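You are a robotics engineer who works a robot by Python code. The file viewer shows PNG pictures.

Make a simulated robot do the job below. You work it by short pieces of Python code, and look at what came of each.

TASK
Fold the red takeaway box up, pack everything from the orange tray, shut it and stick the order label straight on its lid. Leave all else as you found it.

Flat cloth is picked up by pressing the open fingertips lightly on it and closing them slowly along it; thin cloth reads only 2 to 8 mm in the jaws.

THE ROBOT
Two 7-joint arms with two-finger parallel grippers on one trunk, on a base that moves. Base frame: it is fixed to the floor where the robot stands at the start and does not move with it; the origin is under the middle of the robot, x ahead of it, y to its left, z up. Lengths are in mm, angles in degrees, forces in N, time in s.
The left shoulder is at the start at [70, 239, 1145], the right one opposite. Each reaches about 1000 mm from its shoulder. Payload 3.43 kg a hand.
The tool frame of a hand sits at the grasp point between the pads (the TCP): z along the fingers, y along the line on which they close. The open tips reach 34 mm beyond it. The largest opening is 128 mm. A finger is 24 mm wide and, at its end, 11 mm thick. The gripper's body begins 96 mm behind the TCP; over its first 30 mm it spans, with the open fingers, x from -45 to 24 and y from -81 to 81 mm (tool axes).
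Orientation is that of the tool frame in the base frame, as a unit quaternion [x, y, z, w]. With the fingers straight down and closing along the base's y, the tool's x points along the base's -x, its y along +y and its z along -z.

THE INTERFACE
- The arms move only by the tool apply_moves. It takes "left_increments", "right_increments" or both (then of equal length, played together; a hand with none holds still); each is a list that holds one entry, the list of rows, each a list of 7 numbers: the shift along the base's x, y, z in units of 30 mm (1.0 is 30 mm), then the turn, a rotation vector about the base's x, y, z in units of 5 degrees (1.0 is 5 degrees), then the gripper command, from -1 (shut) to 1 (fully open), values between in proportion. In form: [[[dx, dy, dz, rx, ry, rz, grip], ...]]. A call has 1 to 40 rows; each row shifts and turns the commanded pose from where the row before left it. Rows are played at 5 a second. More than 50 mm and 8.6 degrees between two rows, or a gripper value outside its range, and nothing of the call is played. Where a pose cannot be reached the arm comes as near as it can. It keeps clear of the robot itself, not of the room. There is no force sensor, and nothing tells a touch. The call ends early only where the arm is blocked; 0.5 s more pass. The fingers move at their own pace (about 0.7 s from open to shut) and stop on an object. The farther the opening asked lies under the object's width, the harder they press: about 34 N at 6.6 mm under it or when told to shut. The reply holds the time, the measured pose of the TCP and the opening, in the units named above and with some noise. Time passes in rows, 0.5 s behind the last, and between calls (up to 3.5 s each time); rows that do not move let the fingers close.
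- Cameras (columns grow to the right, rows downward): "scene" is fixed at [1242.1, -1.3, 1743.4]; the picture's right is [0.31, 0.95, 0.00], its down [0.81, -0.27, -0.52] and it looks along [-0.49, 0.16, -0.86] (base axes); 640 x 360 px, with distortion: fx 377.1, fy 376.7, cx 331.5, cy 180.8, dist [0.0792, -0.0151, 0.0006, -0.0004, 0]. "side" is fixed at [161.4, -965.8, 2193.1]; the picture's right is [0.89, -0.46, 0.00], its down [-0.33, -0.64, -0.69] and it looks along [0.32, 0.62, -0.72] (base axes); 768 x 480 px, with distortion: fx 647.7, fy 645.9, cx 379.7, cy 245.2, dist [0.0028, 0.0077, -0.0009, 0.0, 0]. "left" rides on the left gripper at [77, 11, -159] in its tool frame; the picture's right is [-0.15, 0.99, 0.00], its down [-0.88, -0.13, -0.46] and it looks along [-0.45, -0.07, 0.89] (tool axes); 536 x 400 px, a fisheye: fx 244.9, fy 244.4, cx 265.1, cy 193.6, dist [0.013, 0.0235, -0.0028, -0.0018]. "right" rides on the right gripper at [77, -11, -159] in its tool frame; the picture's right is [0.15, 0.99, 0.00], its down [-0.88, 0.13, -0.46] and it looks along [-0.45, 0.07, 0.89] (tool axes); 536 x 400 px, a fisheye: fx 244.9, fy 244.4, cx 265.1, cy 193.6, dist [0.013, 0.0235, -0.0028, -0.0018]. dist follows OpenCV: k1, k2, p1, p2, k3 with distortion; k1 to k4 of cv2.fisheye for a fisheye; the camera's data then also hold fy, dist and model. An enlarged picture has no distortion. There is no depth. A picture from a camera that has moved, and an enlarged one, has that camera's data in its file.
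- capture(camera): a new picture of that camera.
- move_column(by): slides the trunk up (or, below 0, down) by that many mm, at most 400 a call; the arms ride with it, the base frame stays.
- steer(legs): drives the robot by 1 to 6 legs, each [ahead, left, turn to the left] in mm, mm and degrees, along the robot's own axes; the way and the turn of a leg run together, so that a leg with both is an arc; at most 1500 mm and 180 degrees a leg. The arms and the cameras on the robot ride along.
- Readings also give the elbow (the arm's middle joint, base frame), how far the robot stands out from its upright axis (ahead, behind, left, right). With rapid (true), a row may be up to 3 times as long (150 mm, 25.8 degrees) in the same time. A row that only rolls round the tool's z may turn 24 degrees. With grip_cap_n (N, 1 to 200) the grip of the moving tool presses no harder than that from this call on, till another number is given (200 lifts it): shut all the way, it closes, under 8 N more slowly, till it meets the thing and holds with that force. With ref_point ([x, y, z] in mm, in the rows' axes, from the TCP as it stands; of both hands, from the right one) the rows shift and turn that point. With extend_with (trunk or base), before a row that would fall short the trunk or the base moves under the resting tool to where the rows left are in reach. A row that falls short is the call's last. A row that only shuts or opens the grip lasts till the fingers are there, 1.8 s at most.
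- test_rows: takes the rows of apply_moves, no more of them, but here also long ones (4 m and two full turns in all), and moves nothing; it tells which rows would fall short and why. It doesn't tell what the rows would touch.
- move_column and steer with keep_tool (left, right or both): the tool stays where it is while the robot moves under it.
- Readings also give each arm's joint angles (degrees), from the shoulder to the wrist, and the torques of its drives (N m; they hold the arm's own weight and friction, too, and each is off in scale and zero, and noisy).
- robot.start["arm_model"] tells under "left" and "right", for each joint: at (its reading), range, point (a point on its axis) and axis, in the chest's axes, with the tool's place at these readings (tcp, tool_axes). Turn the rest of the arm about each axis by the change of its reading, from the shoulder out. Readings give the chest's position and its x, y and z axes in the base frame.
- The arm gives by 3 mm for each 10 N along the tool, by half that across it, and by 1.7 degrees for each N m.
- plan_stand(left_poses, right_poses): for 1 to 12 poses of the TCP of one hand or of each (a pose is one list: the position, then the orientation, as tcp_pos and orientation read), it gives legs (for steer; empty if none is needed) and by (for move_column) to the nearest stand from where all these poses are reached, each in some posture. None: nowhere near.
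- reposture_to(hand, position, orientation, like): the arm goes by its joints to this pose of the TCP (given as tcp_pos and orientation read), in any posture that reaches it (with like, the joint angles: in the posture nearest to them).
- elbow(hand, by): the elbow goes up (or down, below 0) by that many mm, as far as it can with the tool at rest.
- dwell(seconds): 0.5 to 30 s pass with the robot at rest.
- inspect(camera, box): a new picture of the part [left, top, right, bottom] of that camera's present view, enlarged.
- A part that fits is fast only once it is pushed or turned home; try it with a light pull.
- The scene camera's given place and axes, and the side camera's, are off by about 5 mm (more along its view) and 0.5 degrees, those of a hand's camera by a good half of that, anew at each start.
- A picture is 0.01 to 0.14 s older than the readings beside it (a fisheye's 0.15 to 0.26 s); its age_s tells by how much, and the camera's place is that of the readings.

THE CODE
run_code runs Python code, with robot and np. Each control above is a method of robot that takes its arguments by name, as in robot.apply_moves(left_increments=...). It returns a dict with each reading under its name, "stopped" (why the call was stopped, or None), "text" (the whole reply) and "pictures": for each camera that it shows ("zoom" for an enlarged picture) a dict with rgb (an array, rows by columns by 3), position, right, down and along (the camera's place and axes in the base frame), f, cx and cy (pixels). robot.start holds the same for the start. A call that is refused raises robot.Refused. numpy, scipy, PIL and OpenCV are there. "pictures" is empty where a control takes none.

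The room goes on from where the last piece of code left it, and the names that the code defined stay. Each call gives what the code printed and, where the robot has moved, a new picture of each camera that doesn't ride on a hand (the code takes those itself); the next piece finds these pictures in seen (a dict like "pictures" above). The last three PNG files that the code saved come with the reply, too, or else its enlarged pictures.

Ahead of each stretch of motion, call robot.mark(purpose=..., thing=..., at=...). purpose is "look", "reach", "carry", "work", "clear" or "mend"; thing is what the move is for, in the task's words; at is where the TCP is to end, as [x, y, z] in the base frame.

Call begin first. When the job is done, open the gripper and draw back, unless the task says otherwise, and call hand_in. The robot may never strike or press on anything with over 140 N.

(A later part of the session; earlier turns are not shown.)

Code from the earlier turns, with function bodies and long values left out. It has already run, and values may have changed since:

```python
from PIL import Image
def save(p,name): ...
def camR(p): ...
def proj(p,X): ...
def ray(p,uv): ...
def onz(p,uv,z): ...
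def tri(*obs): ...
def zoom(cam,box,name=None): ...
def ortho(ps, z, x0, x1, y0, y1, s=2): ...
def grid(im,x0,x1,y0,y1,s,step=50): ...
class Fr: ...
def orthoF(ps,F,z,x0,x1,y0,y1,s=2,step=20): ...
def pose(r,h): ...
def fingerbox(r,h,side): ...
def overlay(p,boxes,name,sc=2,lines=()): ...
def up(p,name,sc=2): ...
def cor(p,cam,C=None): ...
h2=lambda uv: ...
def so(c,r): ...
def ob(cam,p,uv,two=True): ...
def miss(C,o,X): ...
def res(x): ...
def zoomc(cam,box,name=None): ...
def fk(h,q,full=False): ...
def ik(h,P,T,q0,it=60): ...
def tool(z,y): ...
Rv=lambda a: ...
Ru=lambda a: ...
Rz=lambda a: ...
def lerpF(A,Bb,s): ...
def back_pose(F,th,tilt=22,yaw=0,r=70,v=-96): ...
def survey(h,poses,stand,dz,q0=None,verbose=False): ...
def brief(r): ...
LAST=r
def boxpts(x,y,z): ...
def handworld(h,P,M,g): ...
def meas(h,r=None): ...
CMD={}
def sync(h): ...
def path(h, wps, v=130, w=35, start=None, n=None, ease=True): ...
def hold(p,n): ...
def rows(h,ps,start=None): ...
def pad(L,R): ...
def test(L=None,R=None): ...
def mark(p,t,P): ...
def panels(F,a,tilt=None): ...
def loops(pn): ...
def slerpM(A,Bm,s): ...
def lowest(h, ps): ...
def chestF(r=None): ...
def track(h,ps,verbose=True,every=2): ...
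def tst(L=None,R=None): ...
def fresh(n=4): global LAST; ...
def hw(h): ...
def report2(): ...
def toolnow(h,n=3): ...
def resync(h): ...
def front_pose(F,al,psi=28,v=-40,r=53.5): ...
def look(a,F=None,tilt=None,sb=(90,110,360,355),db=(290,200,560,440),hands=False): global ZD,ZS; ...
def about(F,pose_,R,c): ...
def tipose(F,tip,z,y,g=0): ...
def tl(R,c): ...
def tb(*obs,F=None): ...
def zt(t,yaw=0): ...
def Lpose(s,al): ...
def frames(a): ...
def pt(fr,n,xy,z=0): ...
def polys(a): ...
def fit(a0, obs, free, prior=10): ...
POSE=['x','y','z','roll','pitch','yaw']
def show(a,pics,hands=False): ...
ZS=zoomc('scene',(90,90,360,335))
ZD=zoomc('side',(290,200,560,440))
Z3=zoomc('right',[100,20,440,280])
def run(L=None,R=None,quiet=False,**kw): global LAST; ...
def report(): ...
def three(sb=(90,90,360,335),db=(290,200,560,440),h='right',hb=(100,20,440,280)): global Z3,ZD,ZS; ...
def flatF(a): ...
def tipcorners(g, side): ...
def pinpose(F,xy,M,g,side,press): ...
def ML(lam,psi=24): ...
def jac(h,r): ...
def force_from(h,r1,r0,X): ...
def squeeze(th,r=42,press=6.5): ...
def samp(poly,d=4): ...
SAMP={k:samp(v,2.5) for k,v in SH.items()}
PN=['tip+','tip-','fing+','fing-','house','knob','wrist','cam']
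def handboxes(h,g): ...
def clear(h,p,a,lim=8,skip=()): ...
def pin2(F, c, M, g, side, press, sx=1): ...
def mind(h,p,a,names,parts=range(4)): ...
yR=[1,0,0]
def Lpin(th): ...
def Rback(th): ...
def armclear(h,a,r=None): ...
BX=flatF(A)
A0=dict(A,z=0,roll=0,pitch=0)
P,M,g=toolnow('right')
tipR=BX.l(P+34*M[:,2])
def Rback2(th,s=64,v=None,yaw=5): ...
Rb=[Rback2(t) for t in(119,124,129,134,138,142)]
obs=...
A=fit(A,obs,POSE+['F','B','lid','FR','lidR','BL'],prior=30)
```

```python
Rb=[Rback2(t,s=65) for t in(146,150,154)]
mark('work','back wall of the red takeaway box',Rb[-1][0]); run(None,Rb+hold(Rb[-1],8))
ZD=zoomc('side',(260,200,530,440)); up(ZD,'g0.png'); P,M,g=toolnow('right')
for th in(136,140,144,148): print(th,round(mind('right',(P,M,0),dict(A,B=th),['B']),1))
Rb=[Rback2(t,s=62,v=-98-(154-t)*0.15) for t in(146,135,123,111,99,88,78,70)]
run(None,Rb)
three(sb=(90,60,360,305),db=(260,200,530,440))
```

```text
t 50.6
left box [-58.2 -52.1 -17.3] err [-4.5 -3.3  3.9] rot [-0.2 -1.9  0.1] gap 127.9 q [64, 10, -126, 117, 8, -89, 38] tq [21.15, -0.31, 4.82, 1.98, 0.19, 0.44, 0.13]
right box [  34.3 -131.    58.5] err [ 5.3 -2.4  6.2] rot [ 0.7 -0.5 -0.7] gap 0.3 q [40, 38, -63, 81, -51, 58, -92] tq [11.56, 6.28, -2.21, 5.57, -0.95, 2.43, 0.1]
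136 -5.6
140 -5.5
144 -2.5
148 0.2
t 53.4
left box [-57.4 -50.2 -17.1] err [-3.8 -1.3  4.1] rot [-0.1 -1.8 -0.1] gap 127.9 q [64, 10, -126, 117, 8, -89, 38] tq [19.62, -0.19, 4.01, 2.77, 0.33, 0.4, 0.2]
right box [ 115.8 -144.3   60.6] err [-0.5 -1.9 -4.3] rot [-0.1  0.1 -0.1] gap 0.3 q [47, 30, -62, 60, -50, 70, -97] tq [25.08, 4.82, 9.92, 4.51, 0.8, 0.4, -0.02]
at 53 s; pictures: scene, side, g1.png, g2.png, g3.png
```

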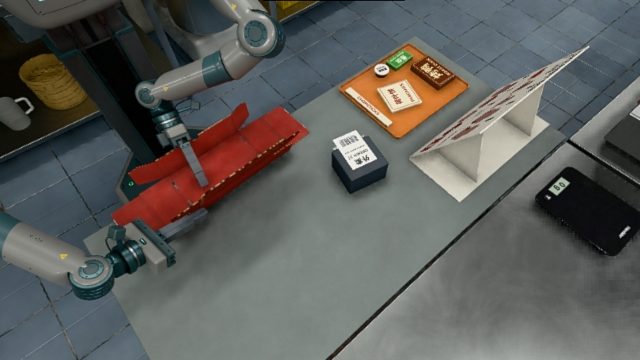

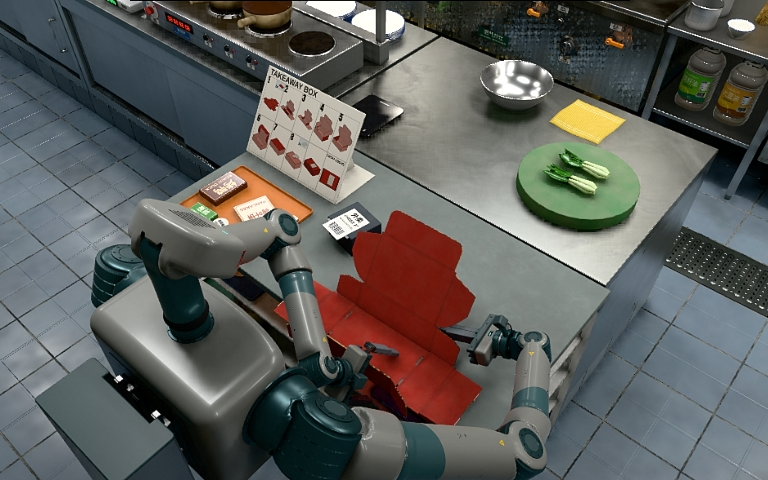

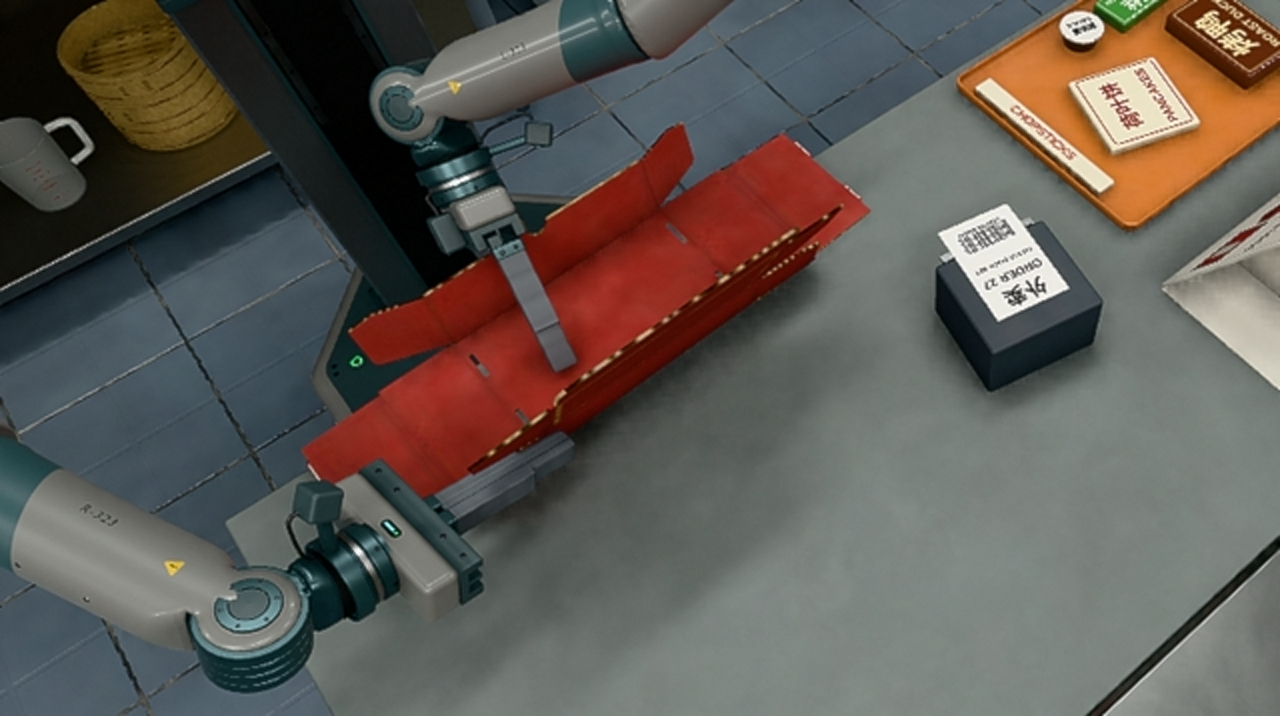

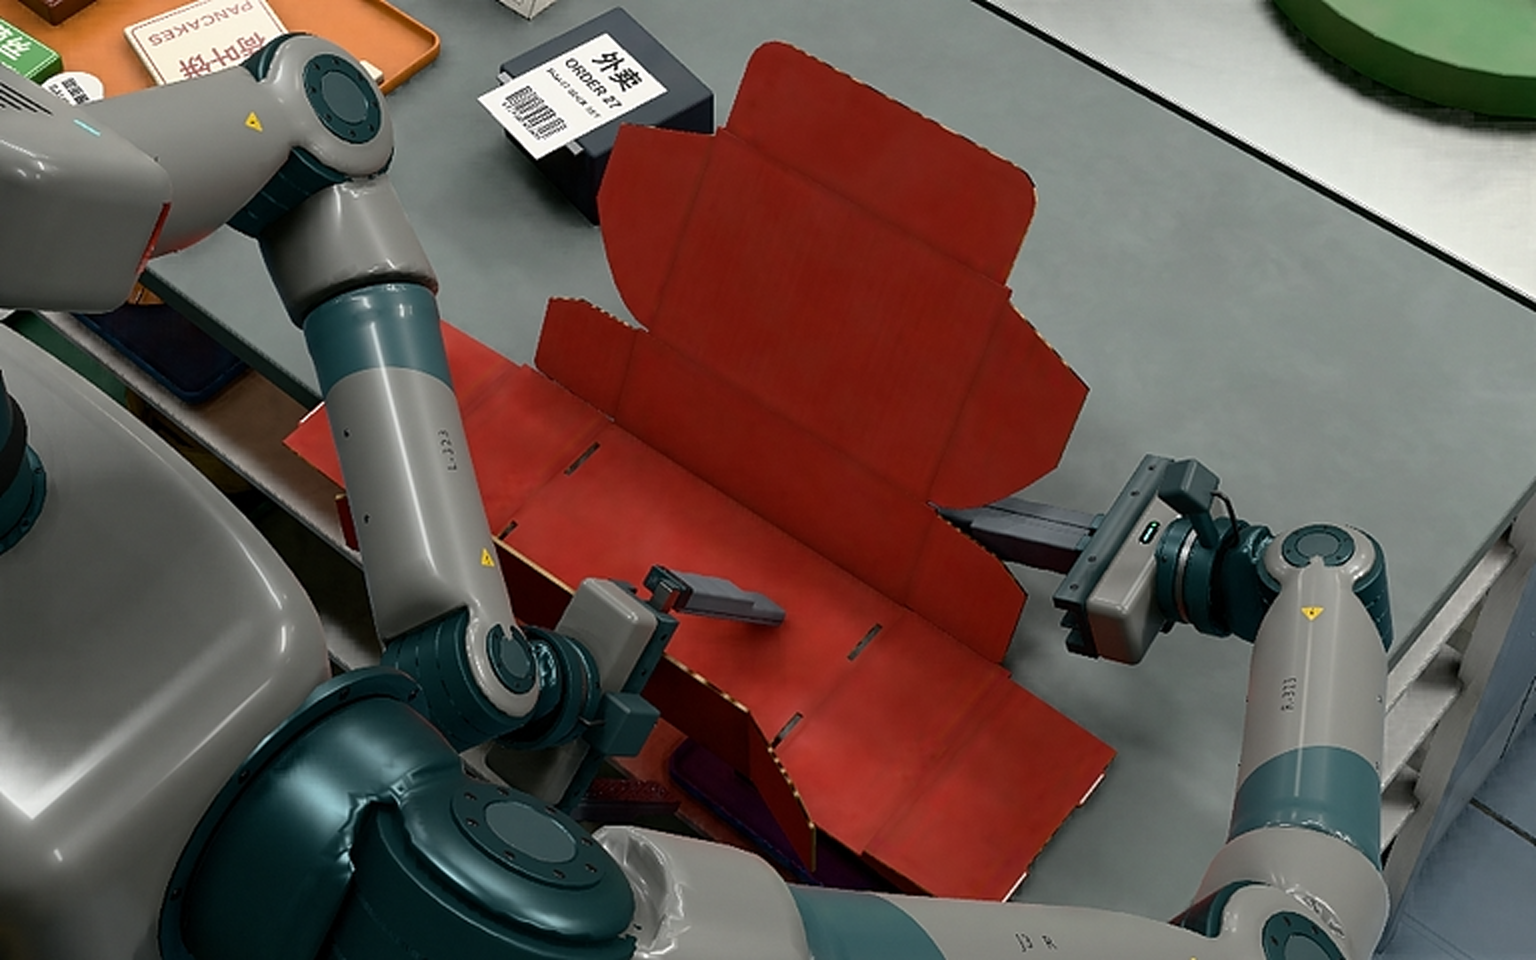

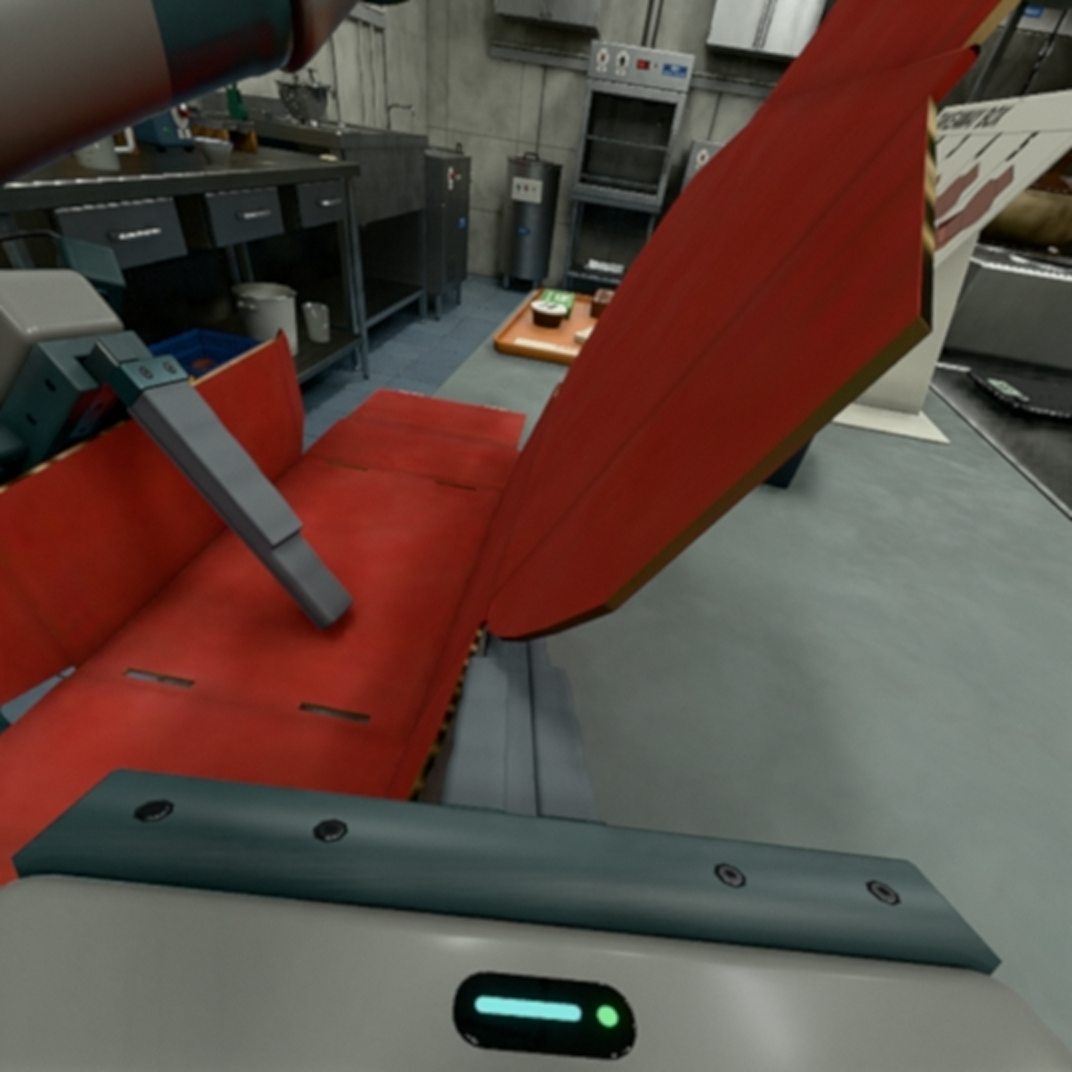

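```python
obs=[(ZS,'lidR',(123.5,69.2,0),(469,470)),(ZS,'lidL',(123.5,69.2,0),(840,208)),(Z3,'lidR',(68.5,69.2,1),(609,604)),(Z3,'lidR',(123.5,69.2,1),(920,318)),(ZD,'lidR',(123.5,69.2,1),(1086,389)),(ZD,'lidL',(123.5,69.2,1),(621,126)),(ZD,'lid',(0,111.2,1),(647,331)),(ZD,'lid',(0,-111.2,1),(928,503)),
(ZS,'iL',(73,76.2),(871,210)),(ZS,'iL',(-73,76.2),(781,134)),(ZD,'iL',(-73,76.2),(282,441)),(ZS,'iR',(-73,76.2),(301,449)),(ZD,'iR',(73,76.2),(1116,752)),(Z3,'iL',(-73,76.2),(381,389)),(Z3,'iL',(73,76.2),(527,414)),
(ZD,'bot',(41.8,-116.8),(864,642)),(ZD,'bot',(-41.8,-116.8),(787,729)),(ZD,'bot',(41.8,116.8),(582,459)),(Z3,'bot',(-41.8,-116.8),(159,677)),(Z3,'bot',(41.8,-116.8),(334,712)),(ZS,'bot',(-41.8,-116.8),(480,365)),(ZS,'bot',(-41.8,116.8),(676,233)),
(ZD,'FR',(60,74.6,0),(813,826)),(ZD,'F',(78.2,-120.3,0),(747,711)),(ZS,'FR',(60,74.6),(349,330)),(ZS,'FL',(60,74.6),(681,123)),(ZD,'BL',(60,74.6,1),(550,299)),(ZD,'BR',(60,74.6,1),(1025,595))]
A.update(B=72,lid=-5)
A=fit(A,obs,POSE+['F','B','lid','FR','FL','lidR','lidL','BL','BR'],prior=30)
print(clear('right',toolnow('right'),A)); print(clear('left',toolnow('left'),A,skip=['bot']))
C1=zoomc('right',[235,130,305,200]); up(C1,'g1.png'); C2=zoomc('scene',[185,195,225,235]); up(C2,'g2.png')
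```

```text
{'x': 499.1, 'y': -317.6, 'F': 86.9, 'B': 66.9, 'z': -0.6, 'roll': -0.2, 'pitch': 0.4, 'yaw': 2.0, 'lid': -4.7, 'oL': 0.7, 'oR': 0.3, 'BR': 2.1, 'lidR': 1.0, 'FL': -26.2, 'FR': -23.4, 'BL': -0.1, 'lidL': 2.7}
miss [0.6 3.2 1.7 0.8 0.5 0.8 3.7 1.6 1.6 3.5 0.7 0.7 0.7 3.  1.5 0.7 3.  0.8 0.9 0.8 0.6 1.9 1.3 1.  1.6 0.7 0.  1.3]
tip-/B 1, tip-/BR 1, fing-/BR -1, tip-/lid 5, tip-/lidR 5, fing-/lidR 6
house/F -0, tip+/table 2
at 53 s; pictures: g1.png, g2.png
```

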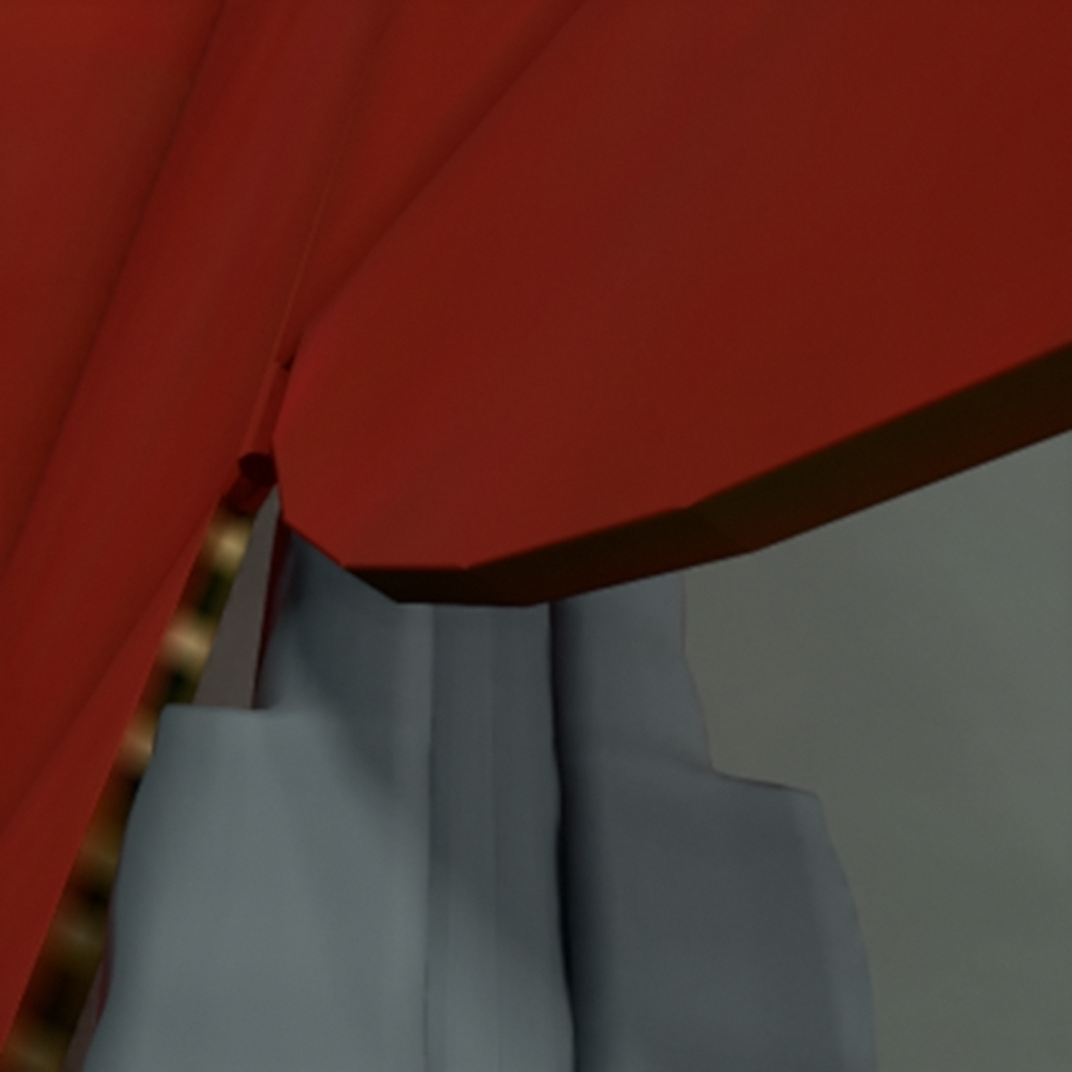

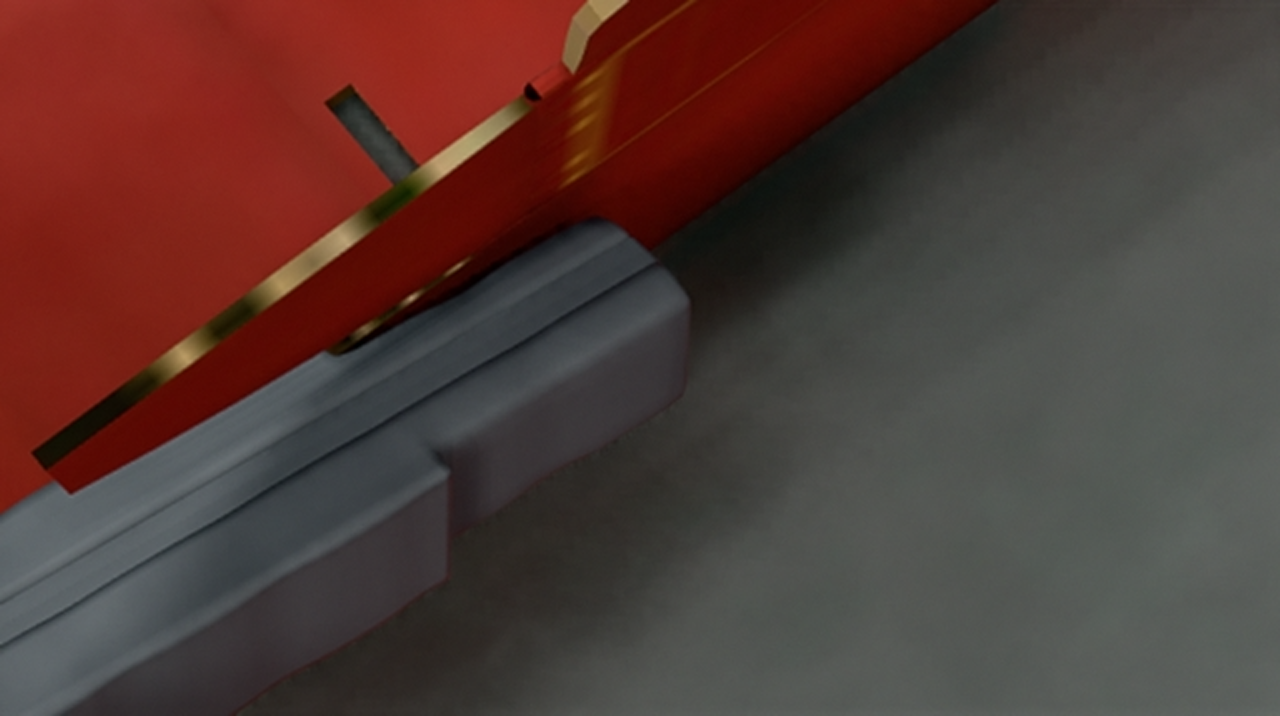

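```python
BX=flatF(A); A0=dict(A,z=0,roll=0,pitch=0)
def handdist(pl,pr):
    m=(1e9,)
    for k,b in zip(PN,handboxes('left',pl[2])):
        g=np.stack(np.meshgrid(*[np.linspace(lo,hi,max(2,int((hi-lo)/8)+1)) for lo,hi in b]),-1).reshape(-1,3)
        X=(pl[0]+g@pl[1].T-pr[0])@pr[1]
        for k2,b2 in zip(PN,handboxes('right',pr[2])):
            b2=np.array(b2,float); q=np.abs(X-b2.mean(1))-(b2[:,1]-b2[:,0])/2
            m=min(m,(round((np.linalg.norm(np.maximum(q,0),axis=1)+np.minimum(q.max(1),0)).min()),k,k2))
    return m
def side(sv,pa,pb,v,z,tilt=20,vel=None):
    # hand from the side sv (+1 left); pads at u=pa and u=pb, tips at |v|, height z
    zz=[0,-sv*np.cos(np.radians(tilt)),-np.sin(np.radians(tilt))]
    p=tipose(BX,[(pa+pb)/2,sv*v,z],zz,[-sv,0,0],abs(pa-pb)); return p+((vel,) if vel else ())
def earback(sv):
    a=[side(sv,98,138,172,30),side(sv,72,128,170,30),side(sv,52,122,152,30),side(sv,50,120,115,30),side(sv,51,119,75,29),side(sv,52,116,63,28)]
    sq=[side(sv,54,100,62,28),side(sv,58,88,62,28),side(sv,61,81,62,28)]
    return a,sq
def earfront(sv):
    a=[side(sv,-122,-172,172,26),side(sv,-75,-125,170,26),side(sv,-52,-102,152,26),side(sv,-50,-98,115,26),side(sv,-51,-97,75,26),side(sv,-52,-95,64,26)]
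    sq=[side(sv,-56,-87,63,26),side(sv,-61,-81,63,26)]
    return a,sq
P,M,g=toolnow('left'); tipL=BX.l(CMD['left'][0]+CMD['left'][1]@[11.5,64,34]); print(tipL,BX.l(P+M@[11.5,64,34]))
Lup=pin2(BX,tipL,Rz(-24)@ML(-10,20),128,1,8.5); print(clear('left',Lup,A0,skip=['bot']))
a,sq=earback(-1)
for p in a+sq: print(clear('right',p,dict(A0,B=64),skip=['BR']),handdist(Lup,p))
print(clear('right',sq[-1],dict(A0,B=88),skip=['BR']))
a,sq=earfront(-1)
for p in a+sq: print(clear('right',p,dict(A0,BR=85),skip=['FR']),handdist(Lup,p))
```

```text
[ 22.5 -44.4  -7.1] [ 19.  -46.4   0.9]
tip+/table -6
 (125, 'tip+', 'tip-')
 (112, 'tip+', 'tip-')
 (90, 'tip+', 'tip-')
 (56, 'tip+', 'tip-')
 (21, 'fing+', 'tip-')
fing+/B 5 (15, 'fing+', 'tip-')
tip+/B -4, fing+/B -7 (16, 'fing+', 'tip-')
tip+/B -6, fing+/B -7 (20, 'fing+', 'tip-')
tip+/B -3, fing+/B -3 (22, 'fing+', 'tip-')
tip+/B -1, fing+/B -1
 (166, 'tip+', 'tip+')
 (133, 'tip+', 'tip+')
 (106, 'tip+', 'tip+')
 (77, 'tip+', 'tip+')
 (56, 'fing+', 'tip+')
 (54, 'fing+', 'tip+')
tip-/F 4, fing-/F 4 (58, 'fing+', 'tip+')
tip-/F -2, fing-/F -2 (63, 'fing+', 'tip+')
at 53 s; pictures: none, as the robot has not moved
```

```python
def earback(sv):
    a=[side(sv,108,130,170,32),side(sv,74,126,171,30),side(sv,53,122,152,30),side(sv,51,121,115,30),side(sv,52,120,78,29),side(sv,53,116,64,28)]
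    sq=[side(sv,55,100,64,28,vel=30),side(sv,58,88,64,28,vel=25),side(sv,60,81,64,28,vel=20)]
    return a,sq
def earout_back(sv): return [side(sv,54,104,70,29,vel=50),side(sv,50,112,110,30),side(sv,40,90,160,30)]
a,sq=earback(-1)
Lup=pin2(BX,(20.5,-45.5),Rz(-24)@ML(-10,20),128,1,8)
Lp=path('left',[pin2(BX,(21,-45),slerpM(BX.R.T@CMD['left'][1],BX.R.T@Lup[1],s),128,1,8) for s in(.25,.5,.75)]+[Lup],w=22)
Rp=path('right',a+sq,v=85); Rp+=hold(Rp[-1],2)
Ro=path('right',earout_back(-1),v=110,start=Rp[-1])
t=tst(Lp,Rp+Ro); print(len(Rp),len(Ro),t); assert 'every' in t
mark('work','back right ear of the red takeaway box',Rp[-1][0]); run(Lp,Rp)
C1=zoomc('right',[150,90,390,270]); up(C1,'g0.png')
run(None,Ro)
three(sb=(90,90,330,305),db=(290,230,530,440)); Image.open('g0.png').save('g3.png')
```

```text
18 7 every row is in reach
t 57.4
left box [-42.9 -17.2  21.9] err [-0.4 -0.7  4.3] rot [-0.8 -1.5 -0.1] gap 127.9 q [84, 24, -127, 114, 54, -36, -7] tq [21.93, 0.78, 3.78, 0.13, 0.32, -0.41, 0.33]
right box [ 71.4 -96.5  35.5] err [ 0.9 -0.6 -4.1] rot [-0.1  0.1  0. ] gap 21.3 q [39, 34, -63, 77, -53, 52, -92] tq [19.78, 5.79, 8.18, 5.26, 0.41, 0.85, -0.02]
t 59.6
left box [-42.9 -17.2  21.9] err [-0.4 -0.7  4.3] rot [-0.8 -1.5  0.1] gap 127.9 q [84, 24, -127, 114, 54, -36, -7] tq [21.68, 0.9, 3.81, 0.74, 0.31, -0.4, 0.34]
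right box [  63.4 -192.7   36.1] err [-1.6 -0.8 -5.5] rot [-0.3  0.1  0.2] gap 50.1 q [37, 41, -59, 74, -49, 60, -98] tq [20.13, 10.34, 10.41, 4.97, 0.72, 0.3, 0.12]
at 60 s; pictures: scene, side, g1.png, g2.png, g3.png
```

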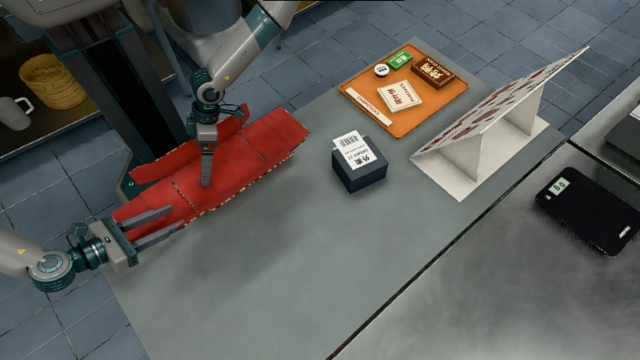

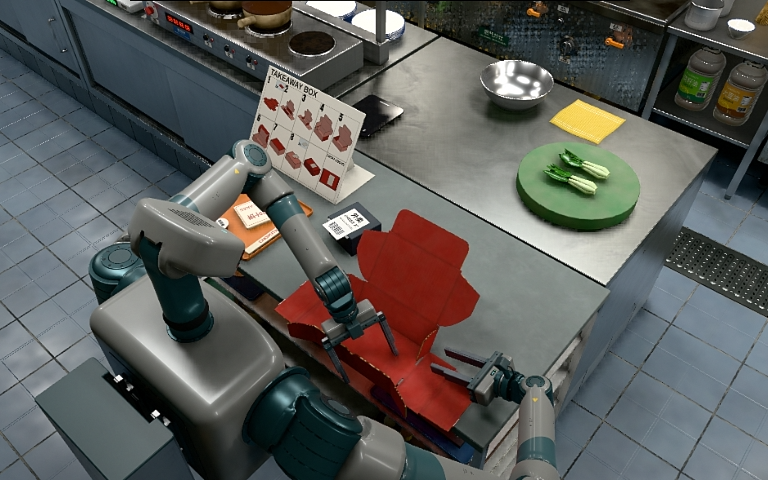

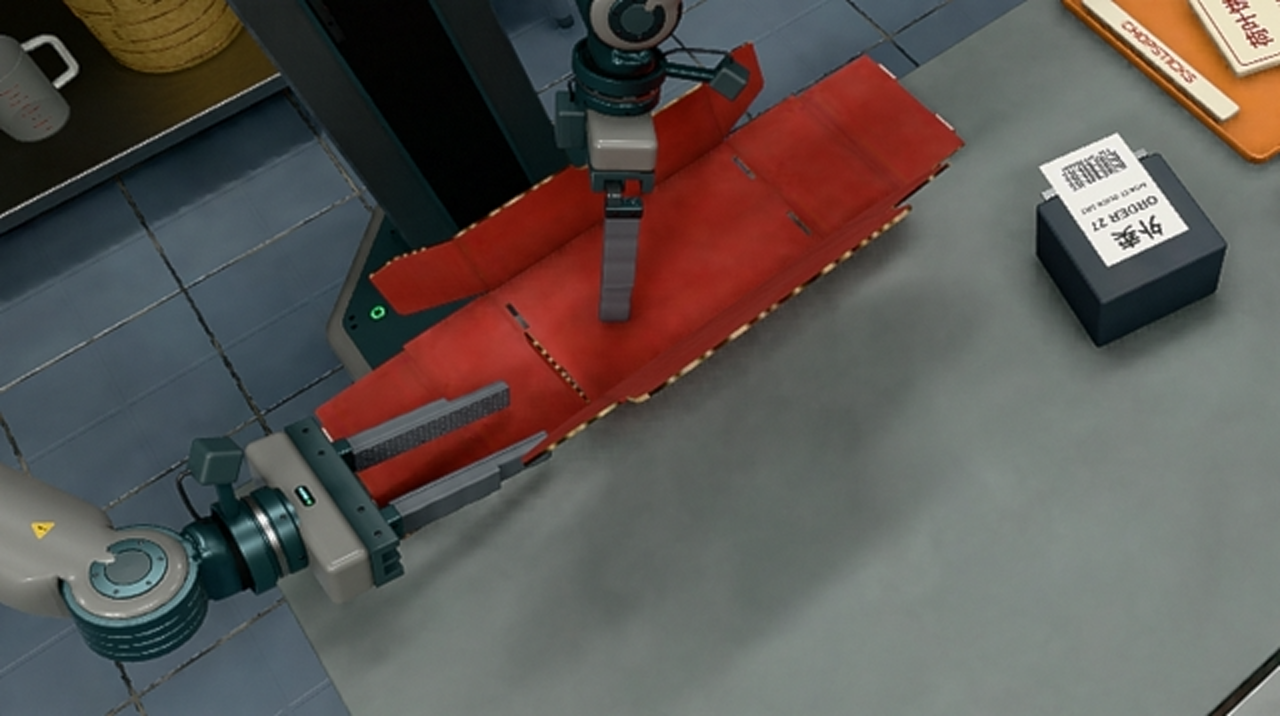

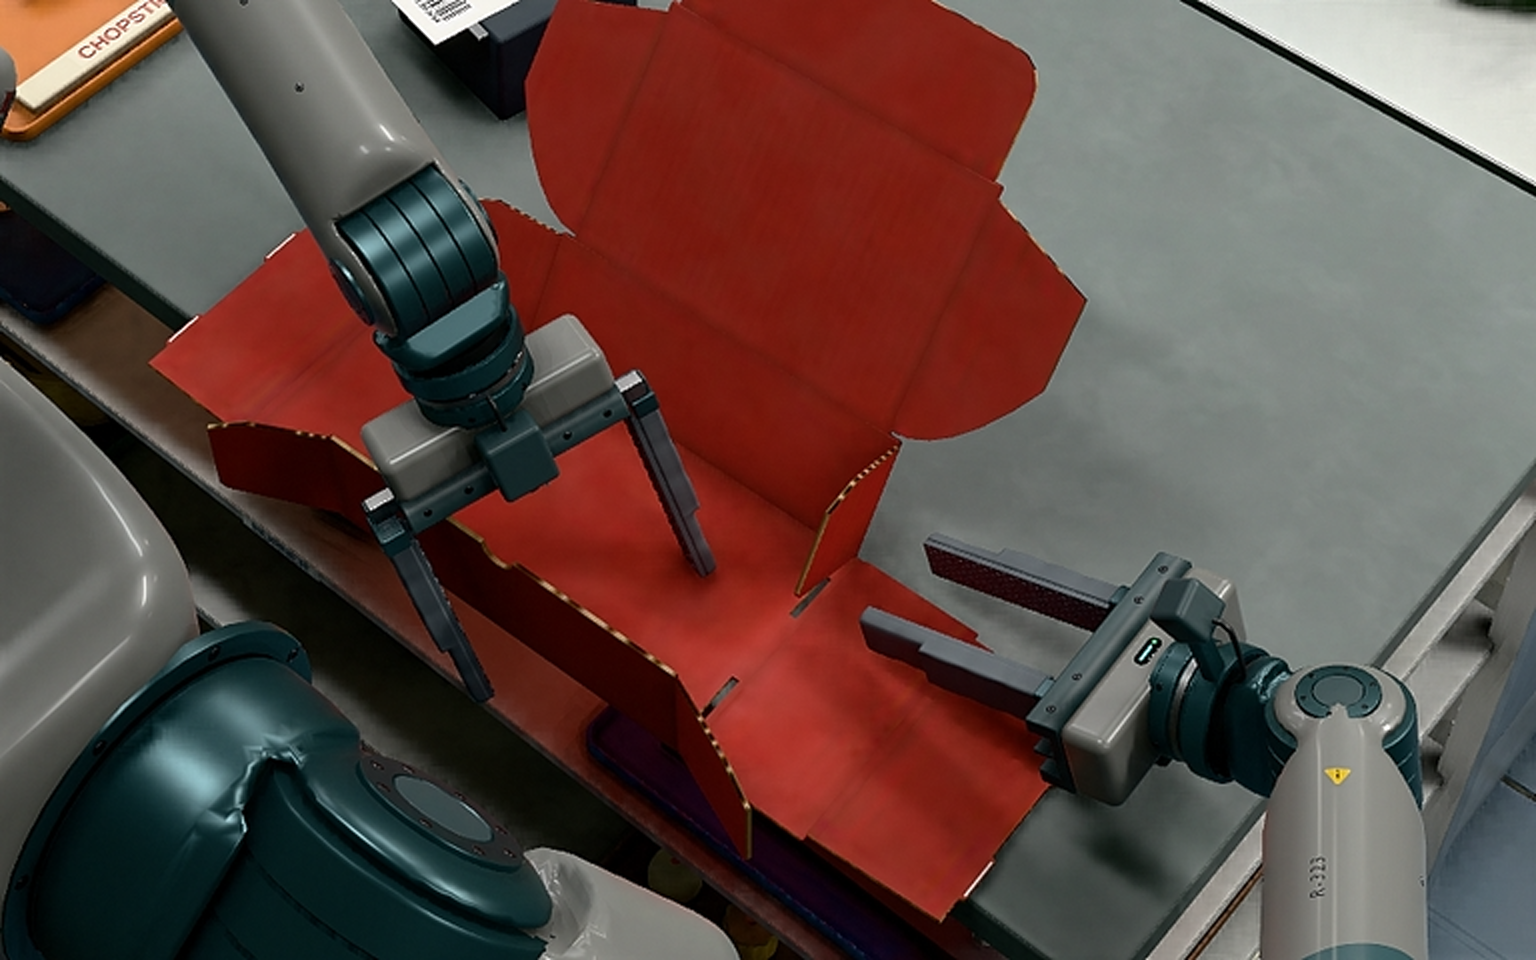

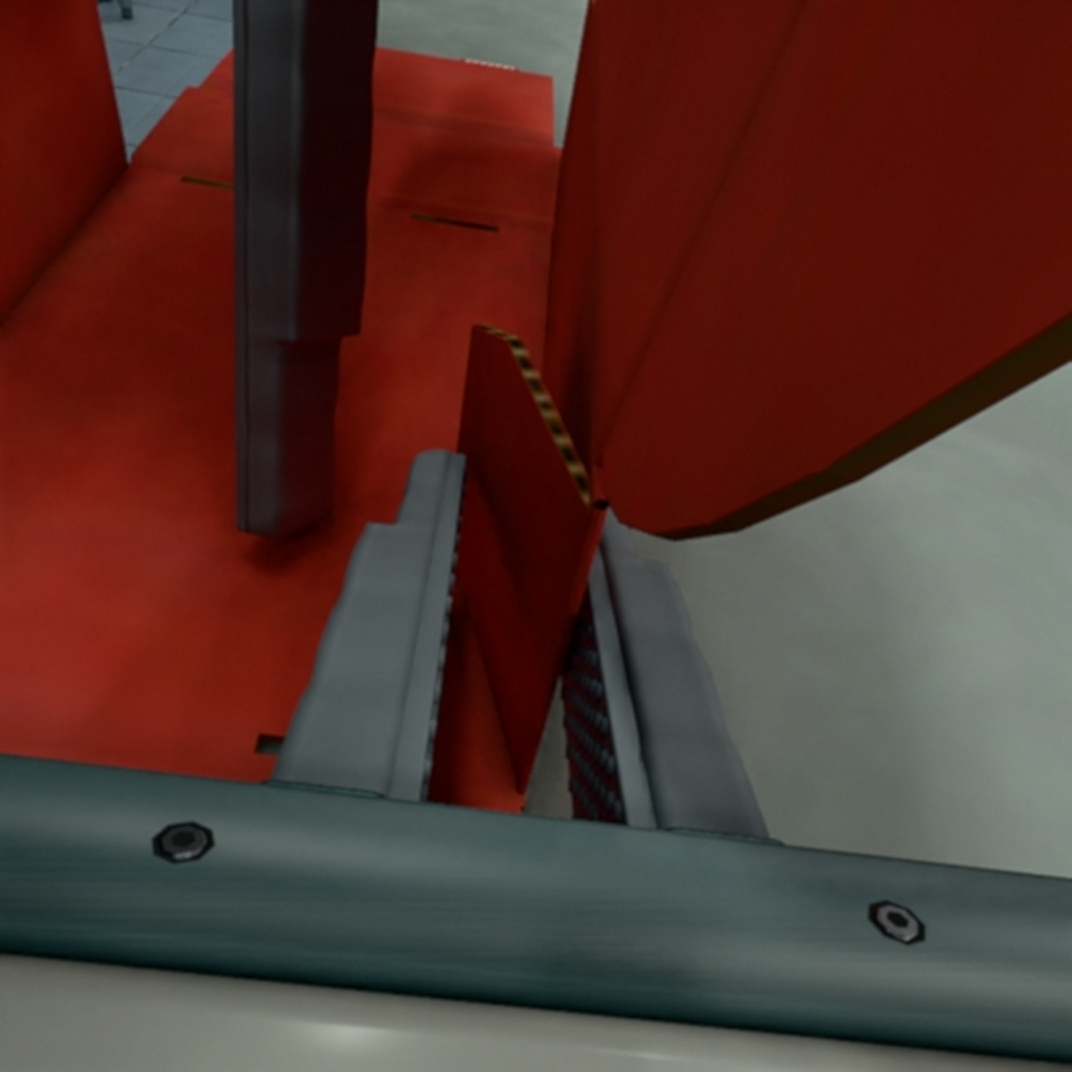

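```python
obs=[(ZS,'lidL',(123.5,69.2,0),(947,166)),(ZS,'lidR',(123.5,69.2,0),(526,462)),(ZD,'lidR',(123.5,69.2,1),(1085,299)),(ZD,'lid',(0,111.2,1),(576,235)),(ZD,'lid',(0,-111.2,1),(892,435)),
(ZS,'iL',(73,76.2),(965,144)),(ZS,'iL',(-73,76.2),(864,55)),(ZD,'iL',(-73,76.2),(149,361)),(ZS,'iR',(-73,76.2),(315,412)),(ZD,'iR',(-73,76.2),(941,921)),
(ZD,'bot',(-41.8,-116.8),(721,697)),(ZS,'bot',(-41.8,-116.8),(518,317)),(ZS,'bot',(-41.8,116.8),(743,167)),(ZS,'bot',(41.8,116.8),(799,223)),(ZD,'bot',(41.8,-116.8),(811,598)),
(ZD,'FR',(60,74.6,0),(748,803)),(ZD,'F',(78.2,-120.3,0),(677,678)),(ZS,'FR',(60,74.6),(370,277)),(ZS,'FL',(60,74.6),(750,43)),(ZD,'FL',(60,74.6),(209,426)),(ZD,'BR',(60,74.6,0),(828,513)),(ZS,'BR',(60,74.6,0),(527,333)),(ZD,'BR',(7.5,74.6,0),(798,591))]
A.update(B=64,BR=90)
A=fit(A,obs,POSE+['F','B','lid','FR','FL','BR'],prior=30)
BX=flatF(A); A0=dict(A,z=0,roll=0,pitch=0); resync('right')
def earfront(sv):
    a=[side(sv,-122,-150,174,26),side(sv,-76,-122,171,26),side(sv,-53,-102,152,26),side(sv,-51,-100,115,26),side(sv,-52,-99,78,26),side(sv,-53,-96,65,26)]
    sq=[side(sv,-57,-88,65,26,vel=25),side(sv,-60,-81,65,26,vel=20)]
    return a,sq
def earout_front(sv): return [side(sv,-54,-96,72,27,vel=50),side(sv,-52,-98,110,30),side(sv,-50,-90,150,45)]
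a,sq=earfront(-1)
Rp=path('right',[side(-1,-20,-30,206,28,vel=150),side(-1,-112,-126,203,26,vel=150)]+a+sq,v=90); Rp+=hold(Rp[-1],2)
Ro=path('right',earout_front(-1),v=110,start=Rp[-1])
print([c for c in (clear('right',p,A0,lim=4) for p in Rp[:12])])
t=tst(None,Rp+Ro); print(len(Rp),len(Ro),t); assert 'every' in t
mark('work','front right ear of the red takeaway box',Rp[-1][0]); run(None,Rp+Ro)
three(sb=(90,90,330,305),db=(290,230,530,440))
```

```text
{'x': 500.5, 'y': -317.9, 'F': 87.1, 'B': 62.0, 'z': 0.0, 'roll': -0.1, 'pitch': 0.1, 'yaw': 1.6, 'lid': -7.5, 'oL': 0.7, 'oR': 0.3, 'BR': 87.3, 'lidR': 1.0, 'FL': -24.3, 'FR': -23.8, 'BL': -0.1, 'lidL': 2.7}
miss [3.4 2.3 0.4 3.  2.4 1.  2.1 0.4 0.9 0.5 1.8 0.5 1.3 1.  0.6 3.  2.1 1.  1.4 0.5 0.9 0.3 0.6]
['', '', '', '', '', '', '', 'tip+/FR -1', 'tip+/FR -1', 'tip+/FR -1', '', 'tip-/FR -4']
21 6 every row is in reach
t 65.6
left box [-42.8 -17.3  22.9] err [ 0.8 -0.8  5.3] rot [-0.6 -1.6  0.4] gap 127.9 q [84, 24, -126, 114, 55, -37, -7] tq [20.66, -1.36, 4.58, 3.26, 0.55, 0.39, 0.14]
right box [ -69.9 -179.8   56.4] err [ 0.1  2.1 -0.2] rot [-0.1  0.   0.1] gap 40.1 q [26, 54, -60, 103, -51, 44, -94] tq [14.75, 13.96, 10.7, 4.87, 0.64, 0.26, 0.03]
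at 66 s; pictures: scene, side, g1.png, g2.png, g3.png
```

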